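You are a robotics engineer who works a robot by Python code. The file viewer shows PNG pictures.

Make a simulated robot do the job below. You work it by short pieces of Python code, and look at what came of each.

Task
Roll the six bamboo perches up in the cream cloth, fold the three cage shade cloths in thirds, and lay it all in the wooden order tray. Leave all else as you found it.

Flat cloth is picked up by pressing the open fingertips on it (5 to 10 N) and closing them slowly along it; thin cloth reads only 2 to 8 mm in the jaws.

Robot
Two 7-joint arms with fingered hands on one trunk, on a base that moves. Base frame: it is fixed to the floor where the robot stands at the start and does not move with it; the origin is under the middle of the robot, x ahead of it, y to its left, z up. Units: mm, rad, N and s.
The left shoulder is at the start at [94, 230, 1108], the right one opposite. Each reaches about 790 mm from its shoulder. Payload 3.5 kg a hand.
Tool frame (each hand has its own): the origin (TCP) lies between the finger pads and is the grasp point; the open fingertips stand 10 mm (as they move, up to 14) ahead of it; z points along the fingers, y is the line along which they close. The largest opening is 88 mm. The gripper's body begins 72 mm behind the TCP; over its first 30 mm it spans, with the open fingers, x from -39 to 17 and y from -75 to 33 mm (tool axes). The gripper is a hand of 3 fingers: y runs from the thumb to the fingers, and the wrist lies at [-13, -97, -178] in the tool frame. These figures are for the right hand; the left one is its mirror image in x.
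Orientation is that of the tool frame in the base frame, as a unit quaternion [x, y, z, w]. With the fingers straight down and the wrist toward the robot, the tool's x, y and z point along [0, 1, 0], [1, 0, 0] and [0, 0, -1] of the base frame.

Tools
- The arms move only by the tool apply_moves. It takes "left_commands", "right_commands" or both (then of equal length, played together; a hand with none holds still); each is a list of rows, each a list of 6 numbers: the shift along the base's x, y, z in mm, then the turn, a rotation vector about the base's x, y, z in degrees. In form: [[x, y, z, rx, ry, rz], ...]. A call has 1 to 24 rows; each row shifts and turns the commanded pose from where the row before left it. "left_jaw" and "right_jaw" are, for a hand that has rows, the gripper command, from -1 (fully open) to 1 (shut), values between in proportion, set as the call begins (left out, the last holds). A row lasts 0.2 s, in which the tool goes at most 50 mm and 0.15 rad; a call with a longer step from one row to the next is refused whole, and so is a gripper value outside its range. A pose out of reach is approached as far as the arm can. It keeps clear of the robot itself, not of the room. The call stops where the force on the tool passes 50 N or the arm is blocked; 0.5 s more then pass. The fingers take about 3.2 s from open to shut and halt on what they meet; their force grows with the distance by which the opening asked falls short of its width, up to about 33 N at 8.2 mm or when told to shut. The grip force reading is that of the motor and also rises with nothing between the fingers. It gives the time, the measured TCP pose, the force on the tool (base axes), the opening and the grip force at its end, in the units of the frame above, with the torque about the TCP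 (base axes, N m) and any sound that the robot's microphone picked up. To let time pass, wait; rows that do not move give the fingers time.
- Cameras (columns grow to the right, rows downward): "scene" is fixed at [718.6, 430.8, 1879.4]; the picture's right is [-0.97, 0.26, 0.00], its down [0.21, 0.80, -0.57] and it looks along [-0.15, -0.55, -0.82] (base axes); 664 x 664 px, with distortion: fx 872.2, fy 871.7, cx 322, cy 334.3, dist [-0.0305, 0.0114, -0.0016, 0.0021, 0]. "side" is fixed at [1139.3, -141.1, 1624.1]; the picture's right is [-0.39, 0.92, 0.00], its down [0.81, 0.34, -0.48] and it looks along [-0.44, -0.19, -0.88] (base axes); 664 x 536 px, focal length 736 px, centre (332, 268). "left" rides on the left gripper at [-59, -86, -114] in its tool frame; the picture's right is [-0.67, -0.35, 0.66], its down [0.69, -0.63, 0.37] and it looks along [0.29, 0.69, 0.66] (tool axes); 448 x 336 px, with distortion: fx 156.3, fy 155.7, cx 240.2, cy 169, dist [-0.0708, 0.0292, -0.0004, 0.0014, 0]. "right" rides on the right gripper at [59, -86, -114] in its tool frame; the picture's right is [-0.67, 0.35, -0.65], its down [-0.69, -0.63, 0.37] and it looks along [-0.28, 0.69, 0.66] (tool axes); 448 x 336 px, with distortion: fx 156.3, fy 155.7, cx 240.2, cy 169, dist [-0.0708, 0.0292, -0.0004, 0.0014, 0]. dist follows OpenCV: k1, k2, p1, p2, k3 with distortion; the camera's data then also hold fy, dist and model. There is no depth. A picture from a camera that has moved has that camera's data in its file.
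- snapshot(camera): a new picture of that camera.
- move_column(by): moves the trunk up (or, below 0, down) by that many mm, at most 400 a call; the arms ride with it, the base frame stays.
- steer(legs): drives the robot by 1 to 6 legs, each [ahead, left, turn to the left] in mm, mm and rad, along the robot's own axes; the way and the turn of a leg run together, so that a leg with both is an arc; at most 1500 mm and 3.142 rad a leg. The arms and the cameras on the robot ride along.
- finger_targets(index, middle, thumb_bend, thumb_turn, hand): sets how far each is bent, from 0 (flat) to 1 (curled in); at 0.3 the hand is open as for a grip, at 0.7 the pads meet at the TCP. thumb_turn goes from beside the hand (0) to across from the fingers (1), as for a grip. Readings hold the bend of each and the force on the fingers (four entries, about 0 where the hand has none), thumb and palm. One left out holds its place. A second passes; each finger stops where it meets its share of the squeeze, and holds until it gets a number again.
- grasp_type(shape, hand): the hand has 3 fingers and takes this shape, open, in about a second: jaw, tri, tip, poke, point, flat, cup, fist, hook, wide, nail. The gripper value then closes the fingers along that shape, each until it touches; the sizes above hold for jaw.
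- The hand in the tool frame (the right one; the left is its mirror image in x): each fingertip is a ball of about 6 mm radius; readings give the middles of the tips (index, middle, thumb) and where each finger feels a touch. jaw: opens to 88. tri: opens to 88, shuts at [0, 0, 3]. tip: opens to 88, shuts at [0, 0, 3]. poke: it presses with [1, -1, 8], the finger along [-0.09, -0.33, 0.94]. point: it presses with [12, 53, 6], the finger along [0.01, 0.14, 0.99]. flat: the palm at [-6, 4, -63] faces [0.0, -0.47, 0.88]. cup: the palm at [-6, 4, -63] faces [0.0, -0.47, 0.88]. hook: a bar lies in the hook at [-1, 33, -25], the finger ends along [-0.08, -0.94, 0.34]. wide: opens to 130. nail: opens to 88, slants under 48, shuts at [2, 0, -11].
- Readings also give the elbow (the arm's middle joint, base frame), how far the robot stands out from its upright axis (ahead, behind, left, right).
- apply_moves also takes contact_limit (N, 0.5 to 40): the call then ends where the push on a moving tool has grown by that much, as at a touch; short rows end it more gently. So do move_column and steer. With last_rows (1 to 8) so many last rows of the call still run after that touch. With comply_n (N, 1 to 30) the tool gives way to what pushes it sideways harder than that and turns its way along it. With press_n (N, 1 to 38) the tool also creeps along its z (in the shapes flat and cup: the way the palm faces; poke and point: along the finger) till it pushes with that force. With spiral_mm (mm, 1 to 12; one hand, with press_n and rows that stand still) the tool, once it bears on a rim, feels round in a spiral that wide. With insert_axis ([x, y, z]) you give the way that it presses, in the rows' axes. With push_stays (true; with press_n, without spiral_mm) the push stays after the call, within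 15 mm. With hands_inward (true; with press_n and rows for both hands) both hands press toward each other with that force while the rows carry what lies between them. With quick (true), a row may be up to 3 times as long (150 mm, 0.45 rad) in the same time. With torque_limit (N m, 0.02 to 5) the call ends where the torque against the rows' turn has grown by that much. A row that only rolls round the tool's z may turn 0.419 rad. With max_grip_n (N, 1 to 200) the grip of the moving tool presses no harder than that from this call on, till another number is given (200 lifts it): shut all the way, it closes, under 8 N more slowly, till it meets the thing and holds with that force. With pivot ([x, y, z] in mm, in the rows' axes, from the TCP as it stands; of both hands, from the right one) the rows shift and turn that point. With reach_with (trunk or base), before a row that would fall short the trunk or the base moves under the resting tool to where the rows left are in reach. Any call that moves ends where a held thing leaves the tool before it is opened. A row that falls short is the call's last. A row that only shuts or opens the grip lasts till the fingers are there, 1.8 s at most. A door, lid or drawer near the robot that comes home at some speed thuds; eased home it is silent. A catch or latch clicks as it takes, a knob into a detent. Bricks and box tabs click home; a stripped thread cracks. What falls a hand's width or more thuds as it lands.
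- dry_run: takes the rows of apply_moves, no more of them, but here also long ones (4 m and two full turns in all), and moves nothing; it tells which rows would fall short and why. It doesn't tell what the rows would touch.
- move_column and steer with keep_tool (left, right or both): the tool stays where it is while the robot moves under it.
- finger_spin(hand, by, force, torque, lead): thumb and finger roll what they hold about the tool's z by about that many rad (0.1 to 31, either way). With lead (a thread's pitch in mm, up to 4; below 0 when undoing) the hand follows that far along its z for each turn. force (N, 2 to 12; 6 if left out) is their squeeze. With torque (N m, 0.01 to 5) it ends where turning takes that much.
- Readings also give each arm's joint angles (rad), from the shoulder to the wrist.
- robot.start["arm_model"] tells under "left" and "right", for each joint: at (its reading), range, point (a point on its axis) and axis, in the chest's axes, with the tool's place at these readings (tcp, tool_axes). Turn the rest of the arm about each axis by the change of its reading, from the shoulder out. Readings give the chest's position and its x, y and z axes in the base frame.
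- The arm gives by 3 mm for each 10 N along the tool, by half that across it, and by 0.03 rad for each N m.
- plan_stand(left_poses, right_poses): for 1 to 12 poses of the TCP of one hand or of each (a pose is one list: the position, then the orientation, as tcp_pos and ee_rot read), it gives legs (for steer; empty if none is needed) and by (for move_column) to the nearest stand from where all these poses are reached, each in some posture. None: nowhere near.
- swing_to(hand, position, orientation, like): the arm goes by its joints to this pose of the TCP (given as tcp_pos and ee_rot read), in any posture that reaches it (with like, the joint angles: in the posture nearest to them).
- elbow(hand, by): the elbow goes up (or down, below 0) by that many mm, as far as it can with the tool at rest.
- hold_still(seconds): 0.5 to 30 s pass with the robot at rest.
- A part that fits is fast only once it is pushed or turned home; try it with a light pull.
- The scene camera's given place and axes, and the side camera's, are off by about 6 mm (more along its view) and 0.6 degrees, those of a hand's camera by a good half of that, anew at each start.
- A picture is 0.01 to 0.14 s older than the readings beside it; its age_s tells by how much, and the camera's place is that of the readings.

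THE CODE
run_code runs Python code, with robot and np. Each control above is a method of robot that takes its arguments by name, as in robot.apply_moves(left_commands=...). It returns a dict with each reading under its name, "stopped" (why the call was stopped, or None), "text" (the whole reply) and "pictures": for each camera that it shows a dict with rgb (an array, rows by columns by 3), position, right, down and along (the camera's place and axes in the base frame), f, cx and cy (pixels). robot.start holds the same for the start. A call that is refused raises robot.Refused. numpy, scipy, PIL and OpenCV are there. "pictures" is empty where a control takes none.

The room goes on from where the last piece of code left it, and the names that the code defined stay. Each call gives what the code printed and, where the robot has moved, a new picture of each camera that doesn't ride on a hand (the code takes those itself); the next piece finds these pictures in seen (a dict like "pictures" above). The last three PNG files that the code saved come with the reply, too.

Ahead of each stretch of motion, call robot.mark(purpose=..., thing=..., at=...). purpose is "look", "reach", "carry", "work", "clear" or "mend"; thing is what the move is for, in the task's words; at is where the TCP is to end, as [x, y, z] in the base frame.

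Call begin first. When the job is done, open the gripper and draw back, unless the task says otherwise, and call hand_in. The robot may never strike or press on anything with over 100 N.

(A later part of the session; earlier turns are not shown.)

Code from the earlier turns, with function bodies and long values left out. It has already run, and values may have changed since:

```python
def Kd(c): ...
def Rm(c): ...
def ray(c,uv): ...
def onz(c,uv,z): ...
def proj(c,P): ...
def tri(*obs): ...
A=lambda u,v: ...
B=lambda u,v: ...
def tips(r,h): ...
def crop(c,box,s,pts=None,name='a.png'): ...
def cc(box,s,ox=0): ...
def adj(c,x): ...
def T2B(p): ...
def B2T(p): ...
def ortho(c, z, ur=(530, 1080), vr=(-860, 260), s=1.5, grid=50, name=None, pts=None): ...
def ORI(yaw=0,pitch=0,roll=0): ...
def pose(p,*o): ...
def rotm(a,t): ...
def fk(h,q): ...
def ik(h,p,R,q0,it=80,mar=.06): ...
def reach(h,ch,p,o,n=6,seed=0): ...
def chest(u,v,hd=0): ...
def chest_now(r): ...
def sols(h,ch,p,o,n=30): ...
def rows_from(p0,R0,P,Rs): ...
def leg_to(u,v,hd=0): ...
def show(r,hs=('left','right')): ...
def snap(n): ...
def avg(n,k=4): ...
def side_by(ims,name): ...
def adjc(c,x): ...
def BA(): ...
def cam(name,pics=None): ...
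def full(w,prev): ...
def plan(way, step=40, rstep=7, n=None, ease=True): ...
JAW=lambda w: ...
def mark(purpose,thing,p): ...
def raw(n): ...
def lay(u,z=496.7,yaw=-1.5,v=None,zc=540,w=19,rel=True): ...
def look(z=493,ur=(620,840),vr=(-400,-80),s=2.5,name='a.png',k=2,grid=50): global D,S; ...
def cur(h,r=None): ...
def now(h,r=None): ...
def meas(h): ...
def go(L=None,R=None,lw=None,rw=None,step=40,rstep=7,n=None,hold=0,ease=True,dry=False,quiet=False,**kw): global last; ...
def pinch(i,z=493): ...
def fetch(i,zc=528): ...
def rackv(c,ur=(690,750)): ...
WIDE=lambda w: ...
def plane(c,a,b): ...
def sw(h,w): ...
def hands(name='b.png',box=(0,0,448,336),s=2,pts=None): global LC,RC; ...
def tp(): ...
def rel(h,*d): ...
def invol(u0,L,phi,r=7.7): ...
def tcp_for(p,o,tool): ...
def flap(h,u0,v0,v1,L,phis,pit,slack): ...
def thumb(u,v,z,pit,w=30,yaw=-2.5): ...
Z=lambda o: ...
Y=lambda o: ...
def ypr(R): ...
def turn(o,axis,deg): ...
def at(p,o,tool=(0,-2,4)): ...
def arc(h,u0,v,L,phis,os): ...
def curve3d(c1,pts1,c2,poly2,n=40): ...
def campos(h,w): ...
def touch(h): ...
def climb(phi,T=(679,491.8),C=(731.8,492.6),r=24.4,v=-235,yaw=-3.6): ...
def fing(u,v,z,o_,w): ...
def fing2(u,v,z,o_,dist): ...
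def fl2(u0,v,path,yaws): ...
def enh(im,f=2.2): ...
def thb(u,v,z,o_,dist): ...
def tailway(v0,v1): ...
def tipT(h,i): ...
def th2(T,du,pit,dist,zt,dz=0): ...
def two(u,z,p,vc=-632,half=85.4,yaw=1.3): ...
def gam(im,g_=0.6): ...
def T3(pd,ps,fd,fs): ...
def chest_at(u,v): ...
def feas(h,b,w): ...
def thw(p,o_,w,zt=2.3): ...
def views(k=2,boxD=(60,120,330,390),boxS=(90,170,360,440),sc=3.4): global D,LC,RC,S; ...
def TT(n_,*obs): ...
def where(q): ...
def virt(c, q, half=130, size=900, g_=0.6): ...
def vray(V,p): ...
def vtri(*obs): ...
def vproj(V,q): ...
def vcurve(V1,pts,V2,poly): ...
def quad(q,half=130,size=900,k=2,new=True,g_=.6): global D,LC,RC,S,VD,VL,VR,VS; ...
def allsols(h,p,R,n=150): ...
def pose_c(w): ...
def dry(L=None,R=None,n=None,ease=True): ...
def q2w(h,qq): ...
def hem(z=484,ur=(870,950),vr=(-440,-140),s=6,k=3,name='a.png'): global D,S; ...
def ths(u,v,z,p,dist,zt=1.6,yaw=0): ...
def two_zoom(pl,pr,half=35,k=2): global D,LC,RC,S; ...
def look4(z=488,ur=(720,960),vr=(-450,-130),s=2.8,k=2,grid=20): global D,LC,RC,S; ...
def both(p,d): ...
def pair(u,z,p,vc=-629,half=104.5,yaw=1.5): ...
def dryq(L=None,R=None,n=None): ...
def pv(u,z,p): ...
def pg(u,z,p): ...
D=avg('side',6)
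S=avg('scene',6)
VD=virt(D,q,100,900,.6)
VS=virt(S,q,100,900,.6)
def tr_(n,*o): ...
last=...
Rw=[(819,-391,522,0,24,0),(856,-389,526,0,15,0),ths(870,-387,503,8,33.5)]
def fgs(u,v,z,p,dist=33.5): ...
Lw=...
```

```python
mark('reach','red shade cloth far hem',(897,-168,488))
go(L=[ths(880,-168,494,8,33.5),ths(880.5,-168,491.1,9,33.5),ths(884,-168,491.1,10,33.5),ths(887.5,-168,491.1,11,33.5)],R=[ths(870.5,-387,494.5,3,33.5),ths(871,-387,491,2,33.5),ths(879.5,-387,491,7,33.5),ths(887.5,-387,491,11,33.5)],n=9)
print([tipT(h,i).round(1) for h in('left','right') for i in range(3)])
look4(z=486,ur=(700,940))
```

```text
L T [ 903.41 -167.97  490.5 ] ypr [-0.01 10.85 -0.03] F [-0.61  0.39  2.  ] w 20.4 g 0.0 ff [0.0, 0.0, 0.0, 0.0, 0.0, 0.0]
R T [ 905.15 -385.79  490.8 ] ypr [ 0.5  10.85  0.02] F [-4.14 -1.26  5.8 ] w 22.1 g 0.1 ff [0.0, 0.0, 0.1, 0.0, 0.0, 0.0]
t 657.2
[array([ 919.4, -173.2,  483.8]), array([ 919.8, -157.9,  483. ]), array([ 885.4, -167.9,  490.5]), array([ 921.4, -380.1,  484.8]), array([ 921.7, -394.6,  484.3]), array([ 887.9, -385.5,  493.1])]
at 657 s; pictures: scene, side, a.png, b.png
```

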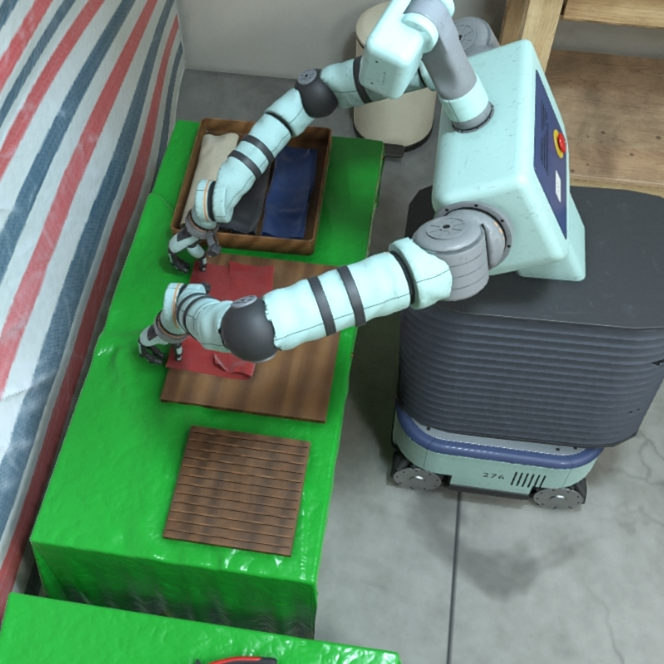

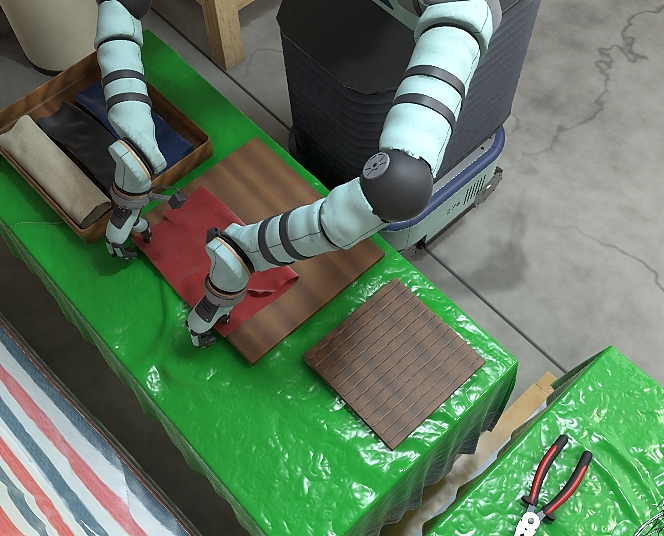

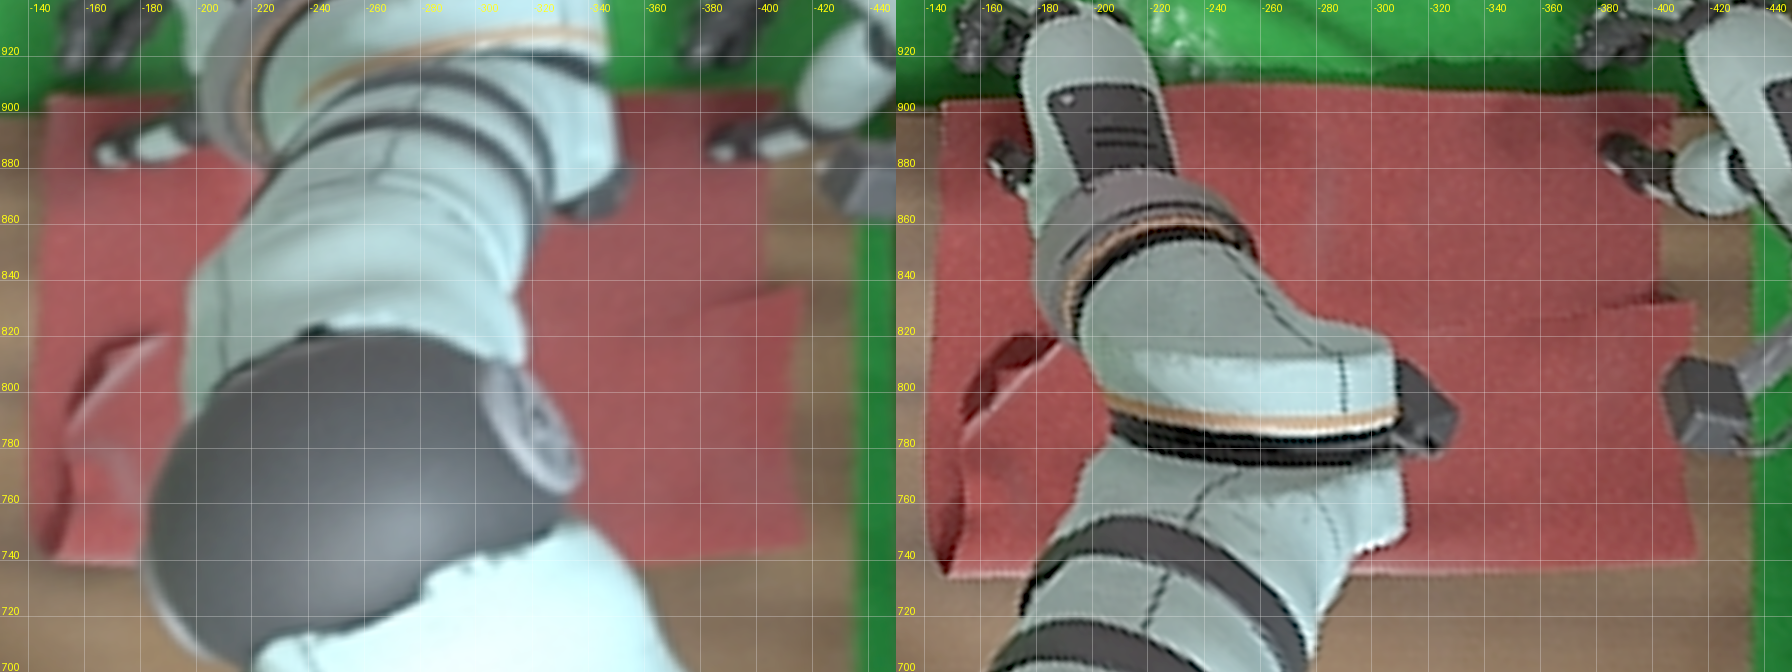

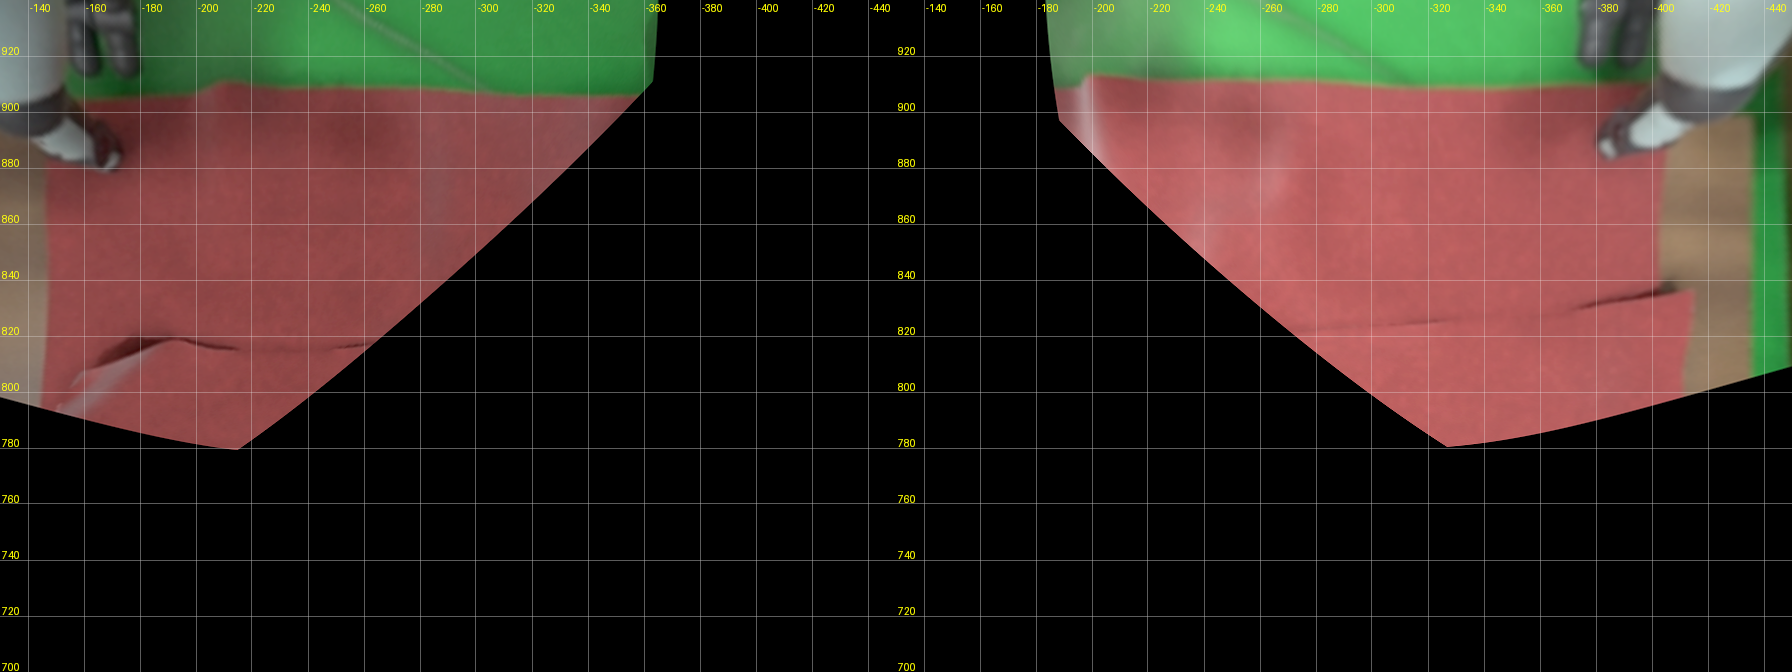

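```python
go(L=[ths(888,-168,491.2,16,27),ths(888,-168,491.2,21,21)],R=[ths(887.5,-387,491.3,16,27),ths(887.5,-387,491.3,21,21)],lw=9,rw=9,n=3,hold=1,max_grip_n=9)
print([tipT(h,i).round(1) for h in('left','right') for i in range(3)])
two_zoom((898,-168,488),(898,-387,488))
```

```text
L T [ 898.72 -168.49  490.  ] ypr [-0.   20.67 -0.24] F [0.01 0.22 0.7 ] w 7.8 g 4.1 ff [0.5, 0.0, 0.0, 0.1, 0.0, 0.0]
R T [ 899.31 -386.16  489.6 ] ypr [ 0.02 20.61 -0.14] F [-2.19 -1.72  4.4 ] w 11.2 g 8.9 ff [0.0, 0.0, 0.1, 0.0, 0.0, 0.0]
t 658.5
[array([ 904.4, -173.4,  485.7]), array([ 906.1, -159.4,  484.9]), array([ 893.2, -169.3,  491.1]), array([ 904.1, -382.5,  487. ]), array([ 906.6, -395.2,  485.1]), array([ 892.9, -385.6,  492. ])]
at 659 s; pictures: scene, side, a.png, b.png
```

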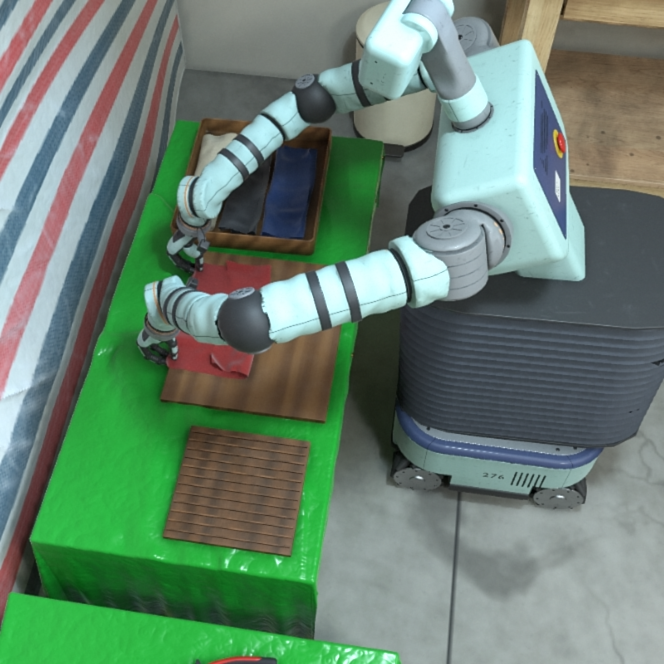

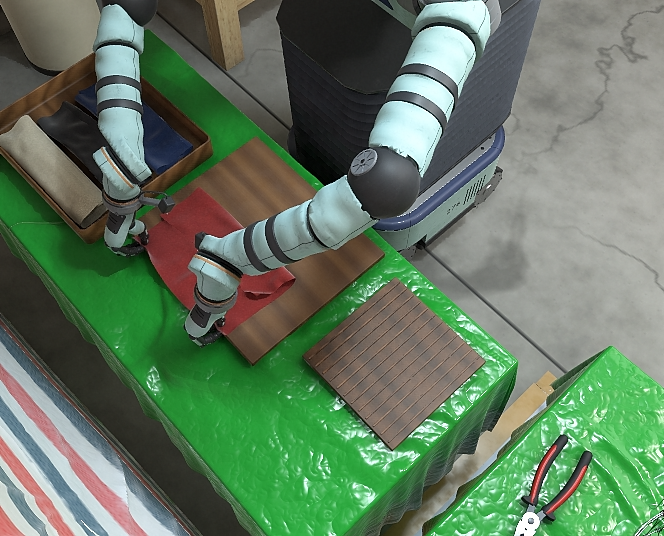

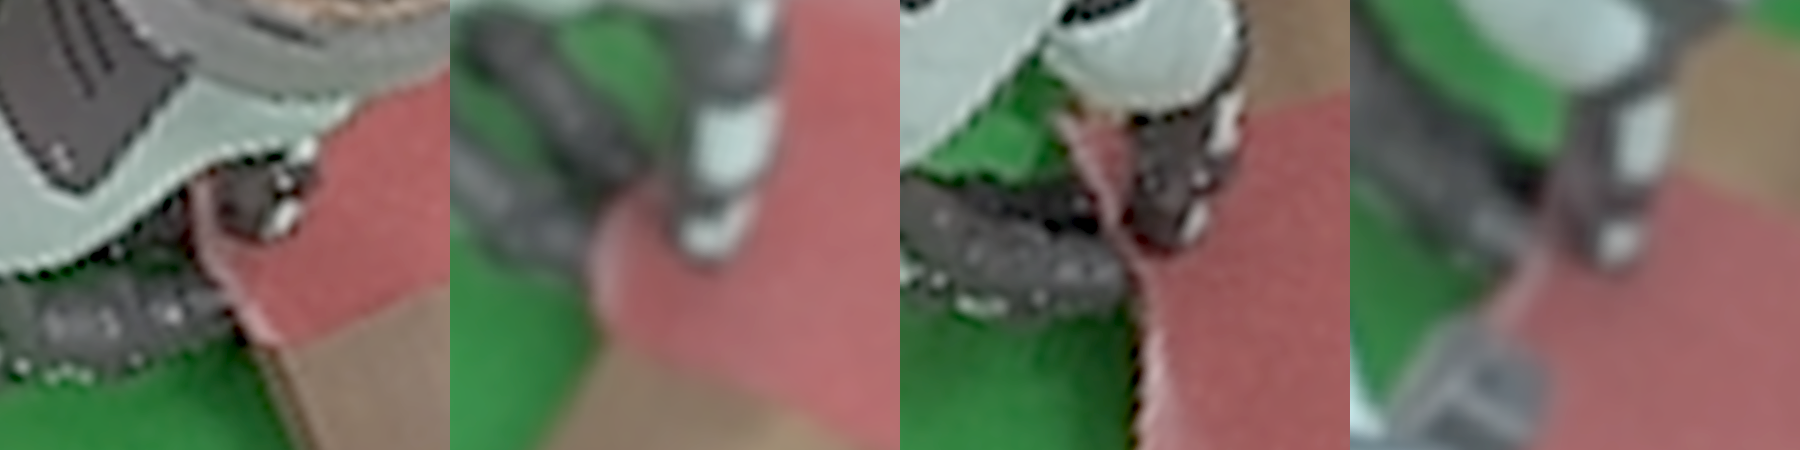

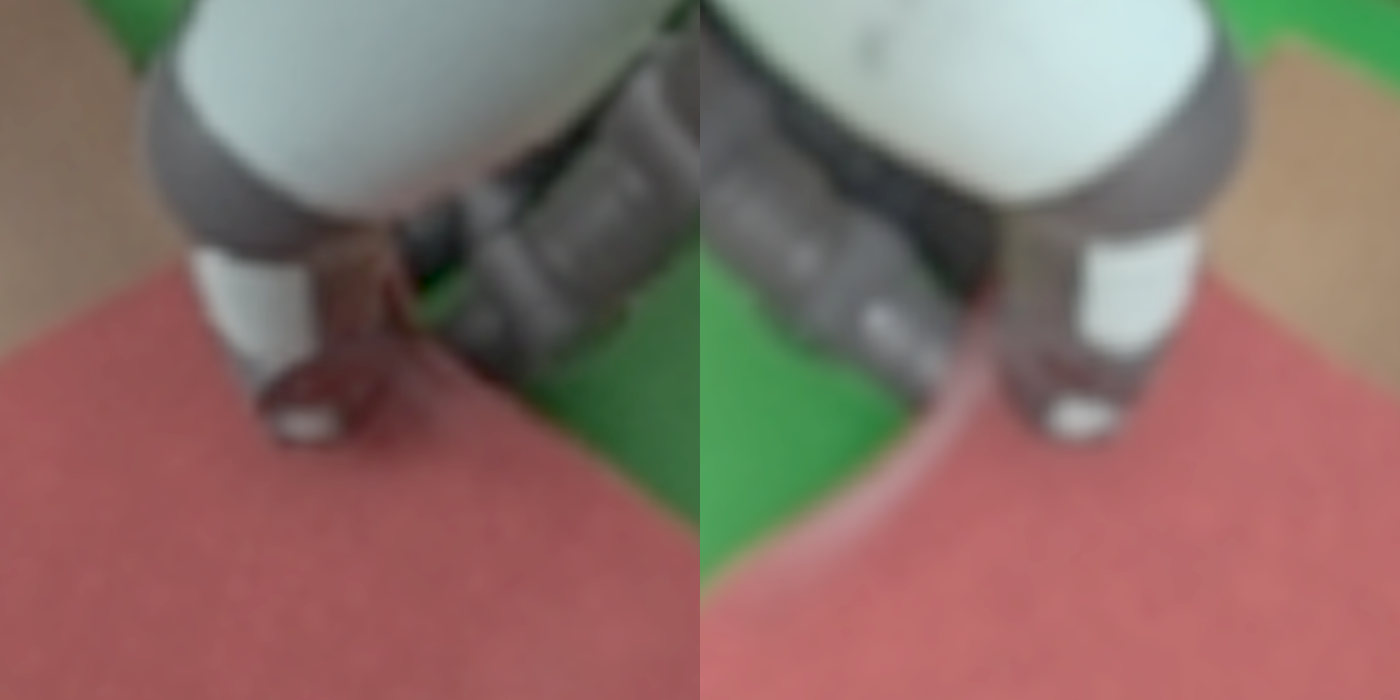

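```python
go(L=[rel('left',0.5,0,0.8)],R=[rel('right',0,0,0.8)],lw=0,rw=0,n=2,hold=1,max_grip_n=9)
if min(last['left_grip_force'],last['right_grip_force'])<6: last=robot.hold_still(seconds=0.5);show(last)
Lw=[(903,-168,501,0,19,0),(918,-168,516,0,16,0)];Rw=[(903,-387,501,0,19,0),(916,-387,514,0,16,0)]
mark('work','red shade cloth second fold',(963,-168,524))
go(L=Lw,R=Rw,n=5)
if min(last['left_grip_force'],last['right_grip_force'])>6:
    go(L=[(958,-168,523,0,8,0)],R=[(948,-387,518,0,8,0)],n=6)
look4(z=486,ur=(760,990))
```

```text
L T [ 899.   -168.37  490.6 ] ypr [-0.   20.67 -0.24] F [-0.35  0.06 -1.  ] w 5.3 g 5.0 ff [0.6, 0.1, 0.1, 0.0, 0.0, 0.0]
R T [ 900.05 -385.84  490.1 ] ypr [ 0.02 20.61 -0.14] F [-2.73 -1.74  3.9 ] w 7.3 g 9.1 ff [0.1, 0.0, 0.0, 0.1, 0.0, 0.0]
t 659.7
L T [ 898.96 -168.28  490.6 ] ypr [-0.   20.67 -0.24] F [-0.38  0.38 -0.6 ] w 5.3 g 5.1 ff [0.5, 0.0, 0.0, 0.0, 0.0, 0.0]
R T [ 900.1  -385.71  490.5 ] ypr [ 0.02 20.61 -0.14] F [-2.43 -1.93  3.8 ] w 5.3 g 8.7 ff [0.0, 0.0, 0.0, 0.0, 0.1, 0.0]
t 660.2
L T [ 918.24 -167.71  516.7 ] ypr [ 0.12 16.2   0.04] F [-0.68  0.8  -1.2 ] w 3.6 g 9.5 ff [0.1, 0.1, 0.0, 0.0, 0.0, 0.0]
R T [ 917.29 -385.83  513.1 ] ypr [ 0.09 15.91 -0.16] F [-4.08 -0.91 -0.2 ] w 5.3 g 8.8 ff [0.0, 0.0, 0.1, 0.0, 0.0, 0.1]
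t 661.4
L T [ 958.11 -168.3   523.  ] ypr [-0.02  7.67  0.22] F [-0.86  0.72 -1.1 ] w 3.6 g 8.3 ff [0.0, 0.0, 0.0, 0.1, 0.0, 0.1]
R T [ 949.5  -386.38  516.9 ] ypr [0.12 7.54 0.01] F [-1.3  -1.77  1.6 ] w 5.3 g 9.3 ff [0.0, 0.0, 0.0, 0.0, 0.0, 0.1]
t 663.5
at 668 s; pictures: scene, side, a.png, b.png
```

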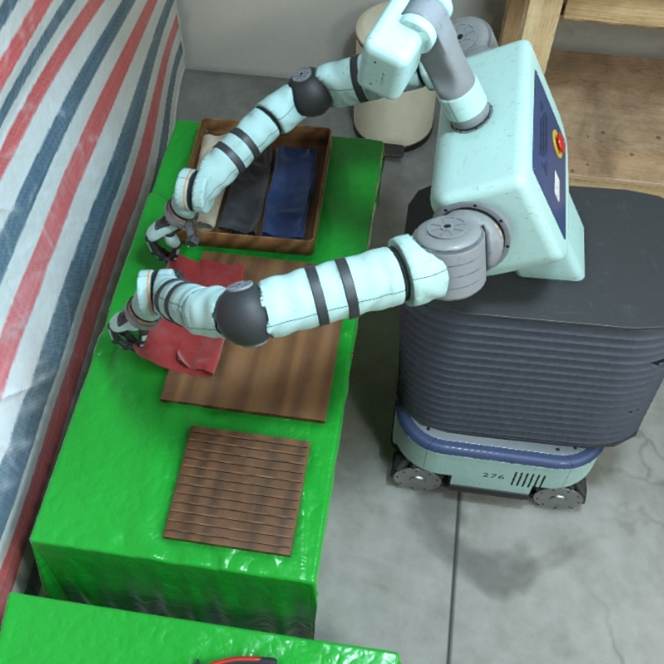

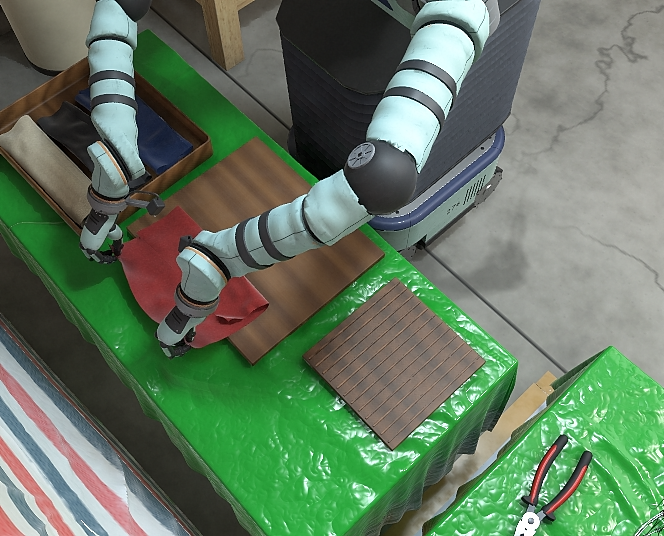

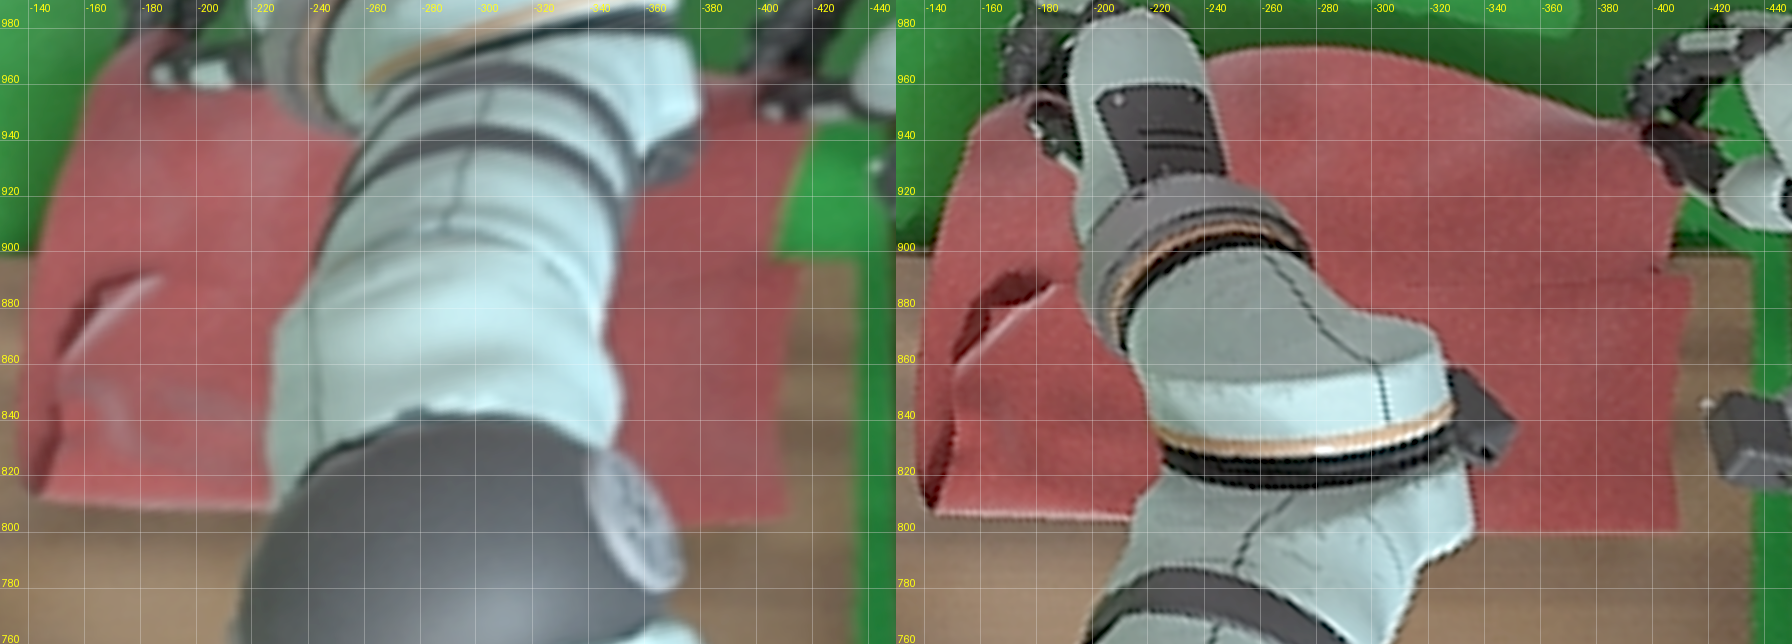

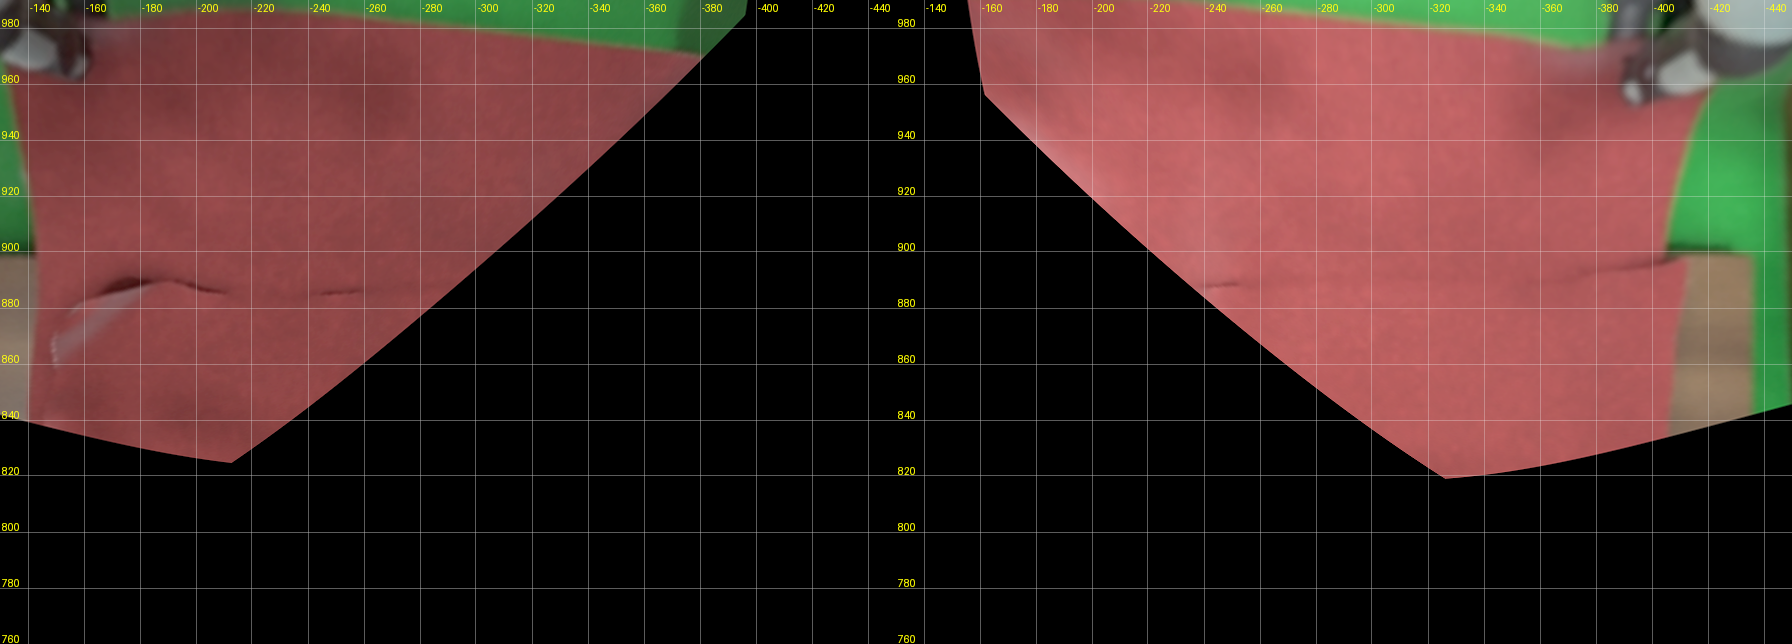

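```python
mark('work','red shade cloth second fold',(846,-168,505))
go(L=[(974,-168,523,0,8,0)],R=[(962,-387,518,0,8,0)],n=3,quiet=True)
Lw=[(950,-167,547,0,3,0),(912,-166,560,0,-5,0),(873,-166,541,0,-17,0),(847,-166,505,0,-28,0)]
Rw=[(942,-386,538,0,3,0),(912,-386,547,0,-5,0),(879,-386,532,0,-17,0),(858,-386,505,0,-28,0)]
if dry(Lw,Rw,15): go(L=Lw,R=Rw,n=15)
look4(z=491,ur=(760,960))
```

```text
15 ['every row is in reach']
L T [ 845.96 -166.12  504.9 ] ypr [  0.26 -28.02  -0.15] F [ 0.74 -0.44  0.3 ] w 3.6 g 9.2 ff [0.1, 0.0, 0.0, 0.0, 0.0, 0.1]
R T [ 859.67 -384.6   504.7 ] ypr [ -0.06 -27.99   0.1 ] F [-2.05 -1.55  0.9 ] w 5.3 g 9.4 ff [0.1, 0.0, 0.1, 0.0, 0.0, 0.0]
t 675.1
at 675 s; pictures: scene, side, a.png, b.png
```

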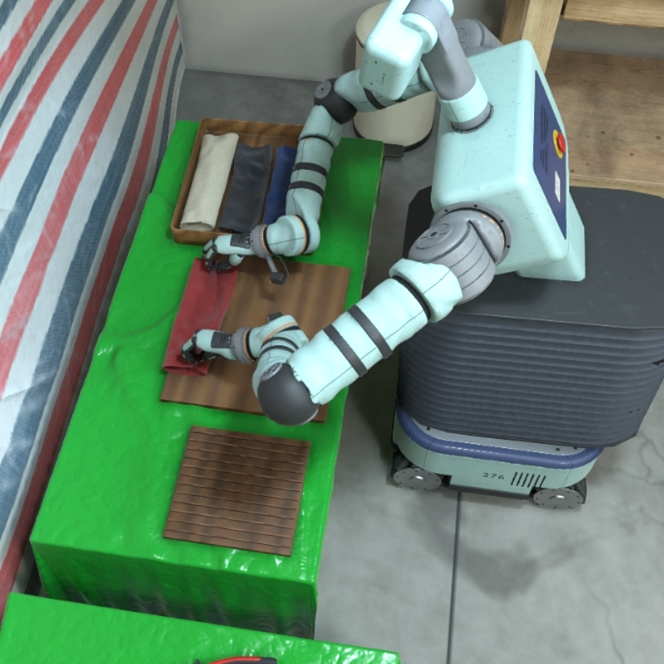

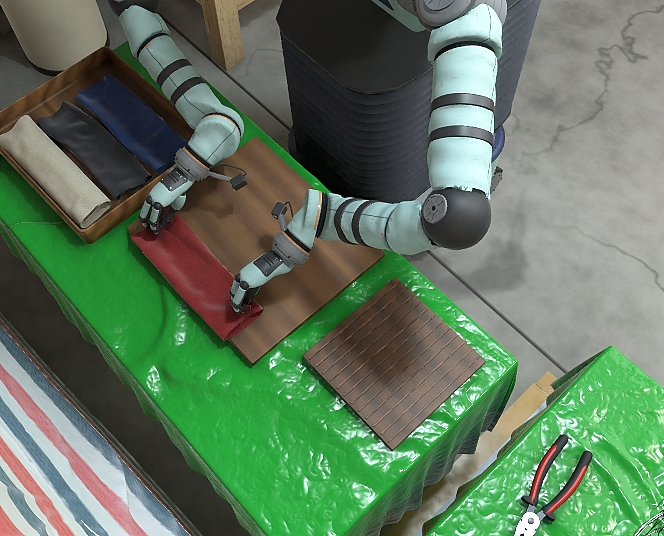

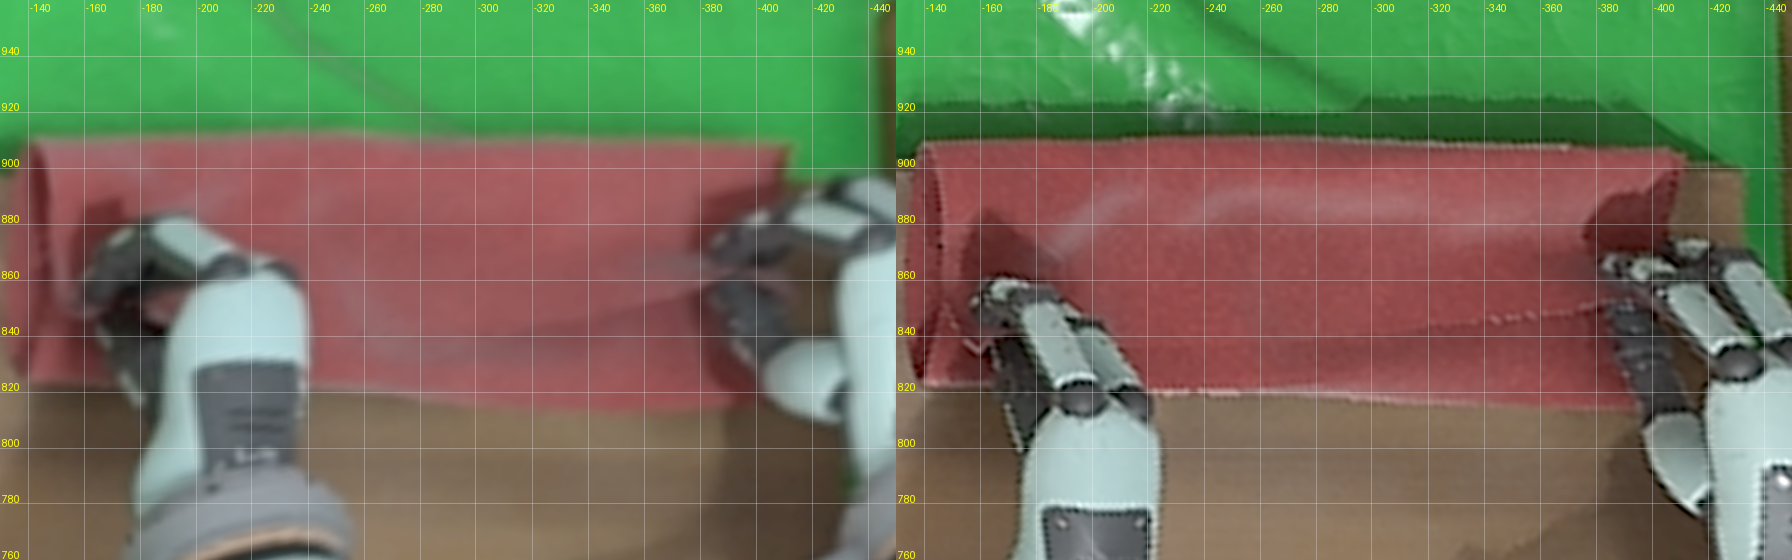

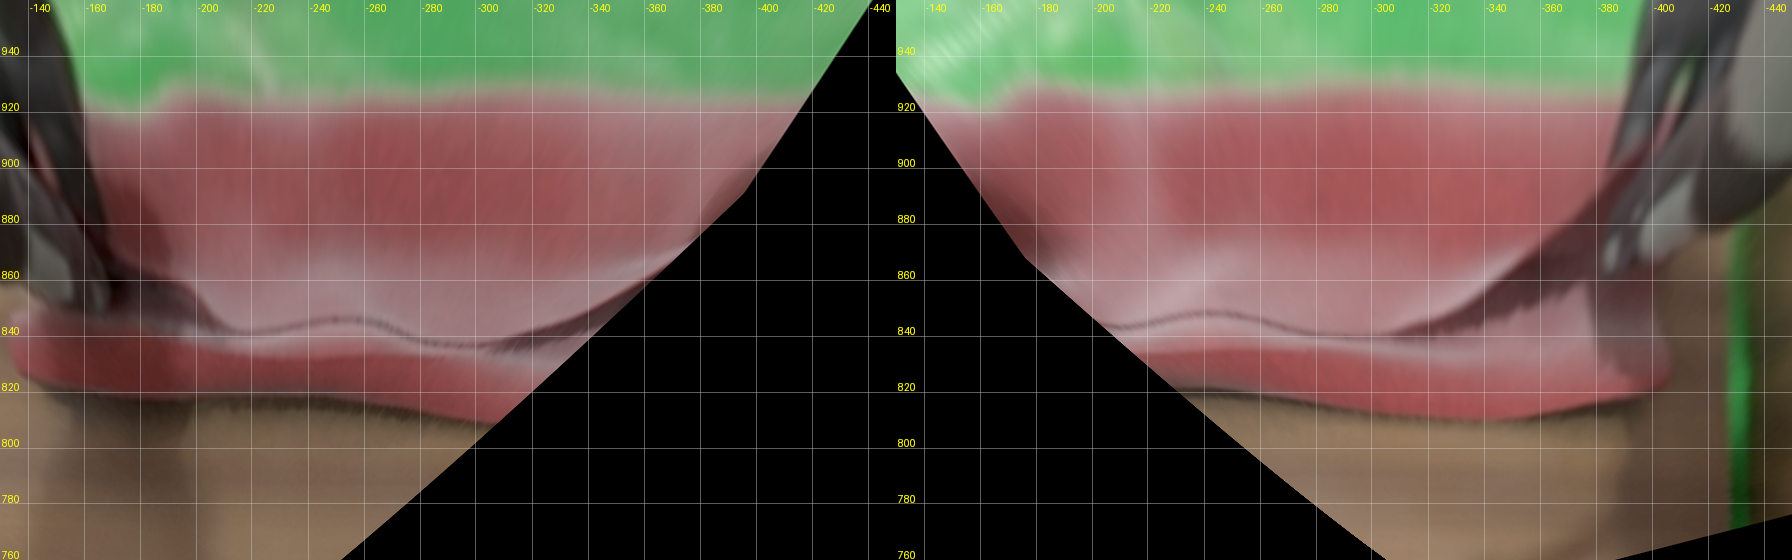

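```python
go(L=[(845,-166,505,0,-28,0)],R=[(853,-386,505,0,-28,0)],n=2,quiet=True)
mark('clear','red shade cloth',(837,-166,513))
go(L=[(837,-166,513,0,-27,0)],R=[(845,-386,513,0,-27,0)],lw=29,rw=29,n=4,quiet=True)
Lw=[(843,-169,536,0,-18,0),(878,-179,537,0,-2,0),ths(880,-184,513,10,41.5)]
Rw=[(850,-385,536,0,-18,0),(880,-382,537,0,-2,0),ths(876,-380,513,10,41.5)]
mark('reach','folded red shade cloth',Lw[-1])
if dry(Lw,Rw,10): go(L=Lw,R=Rw,n=10)
print([tipT(h,i).round(1) for h in('left','right') for i in range(3)])
look4(z=492,ur=(760,960))
```

```text
10 ['every row is in reach']
L T [ 900.5 -184.3  511.5] ypr [0.1  9.9  0.18] F [-0.31  0.96 -1.6 ] w 29.4 g 0.1 ff [0.1, 0.0, 0.1, 0.1, 0.0, 0.0]
R T [ 898.46 -379.22  510.9 ] ypr [ 0.09  9.61 -0.01] F [-2.23 -1.63  1.1 ] w 27.7 g 0.1 ff [0.0, 0.0, 0.0, 0.0, 0.1, 0.0]
t 679.8
[array([ 921.1, -189.3,  505.2]), array([ 919. , -175.5,  505.4]), array([ 879.3, -183.4,  513. ]), array([ 917.6, -374. ,  503.5]), array([ 918. , -389.1,  503.4]), array([ 877.9, -379.4,  512. ])]
at 680 s; pictures: scene, side, a.png, b.png
```

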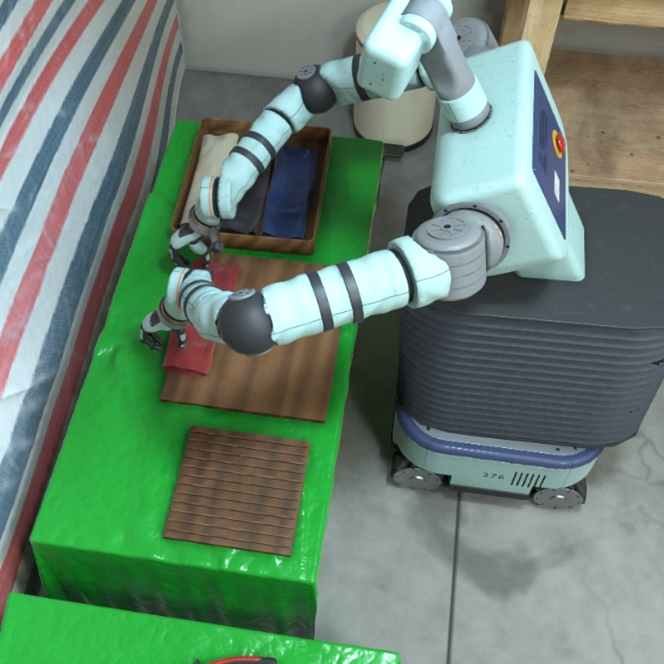

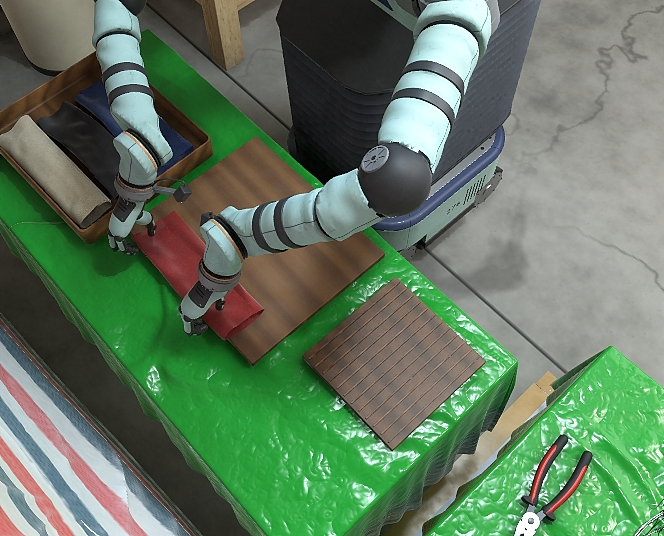

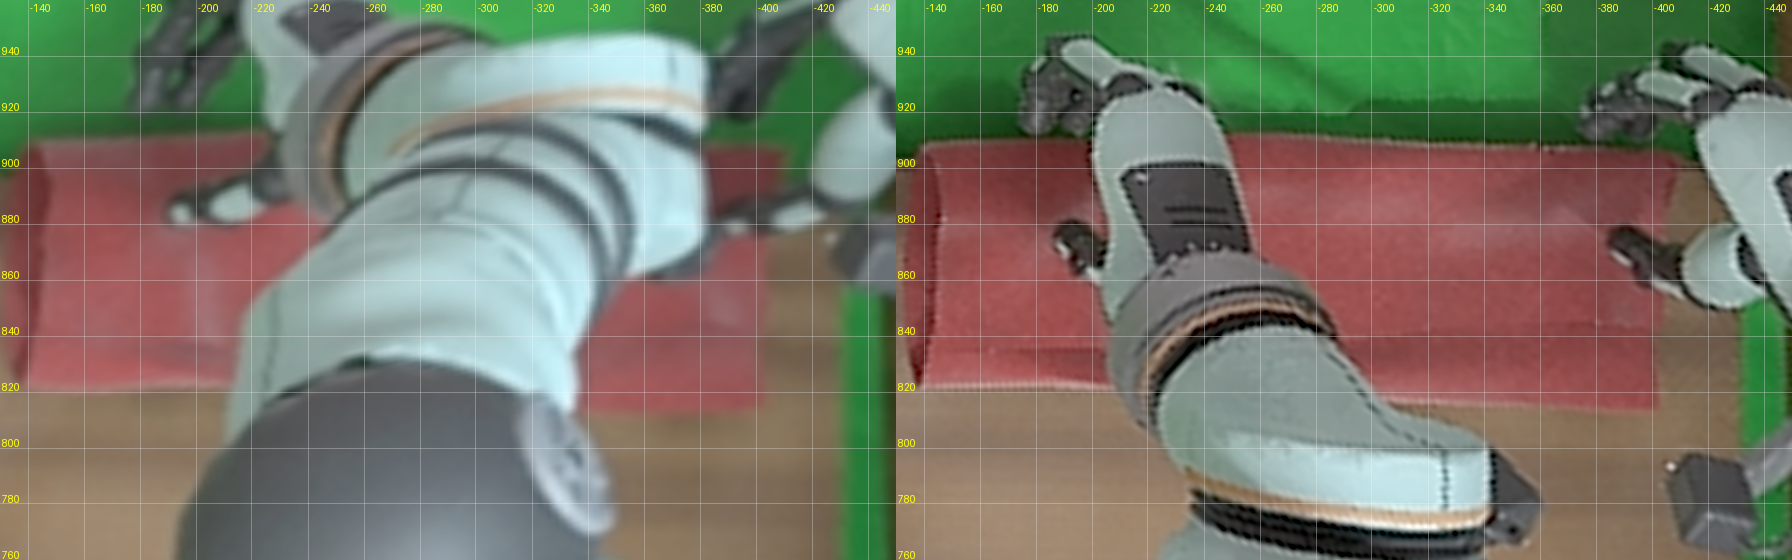

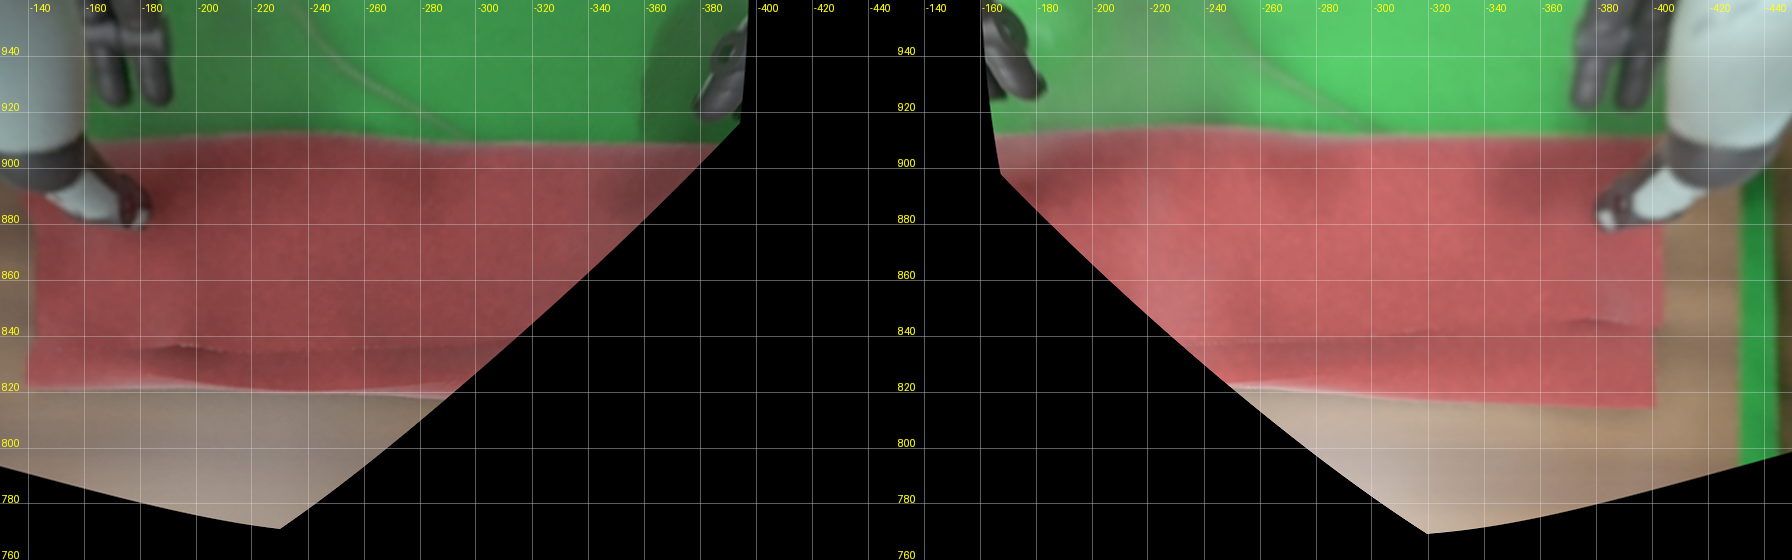

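```python
vl,vr=-184,-379
mark('reach','folded red shade cloth',(895,vl,494))
go(L=[ths(880,vl,497,10,41.5),ths(880.5,vl,492.4,11,41.5),ths(884,vl,492.4,12,41.5)],R=[ths(876,vr,497.5,10,41),ths(876.5,vr,493.2,11,41),ths(882,vr,493.2,12,41)],n=7)
print([tipT(h,i).round(1) for h in('left','right') for i in range(3)])
tl,tr=(883.5,492.0),(882,492.6)
a,b_=both(19.5,25.5);go(L=a,R=b_,lw=13,rw=13,n=4,max_grip_n=9)
print([tipT(h,i).round(1) for h in('left','right') for i in range(3)])
two_zoom((898,vl,490),(898,vr,490))
```

```text
L T [ 903.9  -184.34  489.6 ] ypr [-0.13 12.06 -0.21] F [-0.69 -0.41  1.4 ] w 29.7 g 0.0 ff [0.0, 0.0, 0.0, 0.0, 0.0, 0.0]
R T [ 904.47 -378.23  490.5 ] ypr [ 0.04 11.75 -0.13] F [-1.14 -2.9   1.8 ] w 28.0 g 0.2 ff [0.1, 0.0, 0.0, 0.0, 0.1, 0.0]
t 681.7
[array([ 924.3, -189.4,  482.6]), array([ 922.2, -175.6,  482.7]), array([ 882.3, -185.1,  492.3]), array([ 923.3, -373. ,  482.4]), array([ 923.7, -388.1,  482.3]), array([ 882.4, -377.8,  493.5])]
L T [ 896.48 -184.09  490.4 ] ypr [ 0.14 19.26 -0.17] F [ 2.26 -0.43  1.  ] w 10.9 g 2.8 ff [1.4, 0.4, 0.1, 0.0, 0.0, 0.0]
R T [ 897.38 -377.73  490.7 ] ypr [ 0.13 19.06  0.11] F [-1.11 -2.45  5.5 ] w 11.5 g 2.4 ff [0.2, 0.0, 0.0, 0.1, 0.0, 0.0]
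t 683.2
[array([ 903.4, -188.7,  486.2]), array([ 904.7, -174.9,  485.1]), array([ 888.4, -185. ,  491.8]), array([ 904.1, -373.5,  486.4]), array([ 904.7, -387.5,  486. ]), array([ 890.3, -377.1,  492.7])]
at 683 s; pictures: scene, side, a.png, b.png
```

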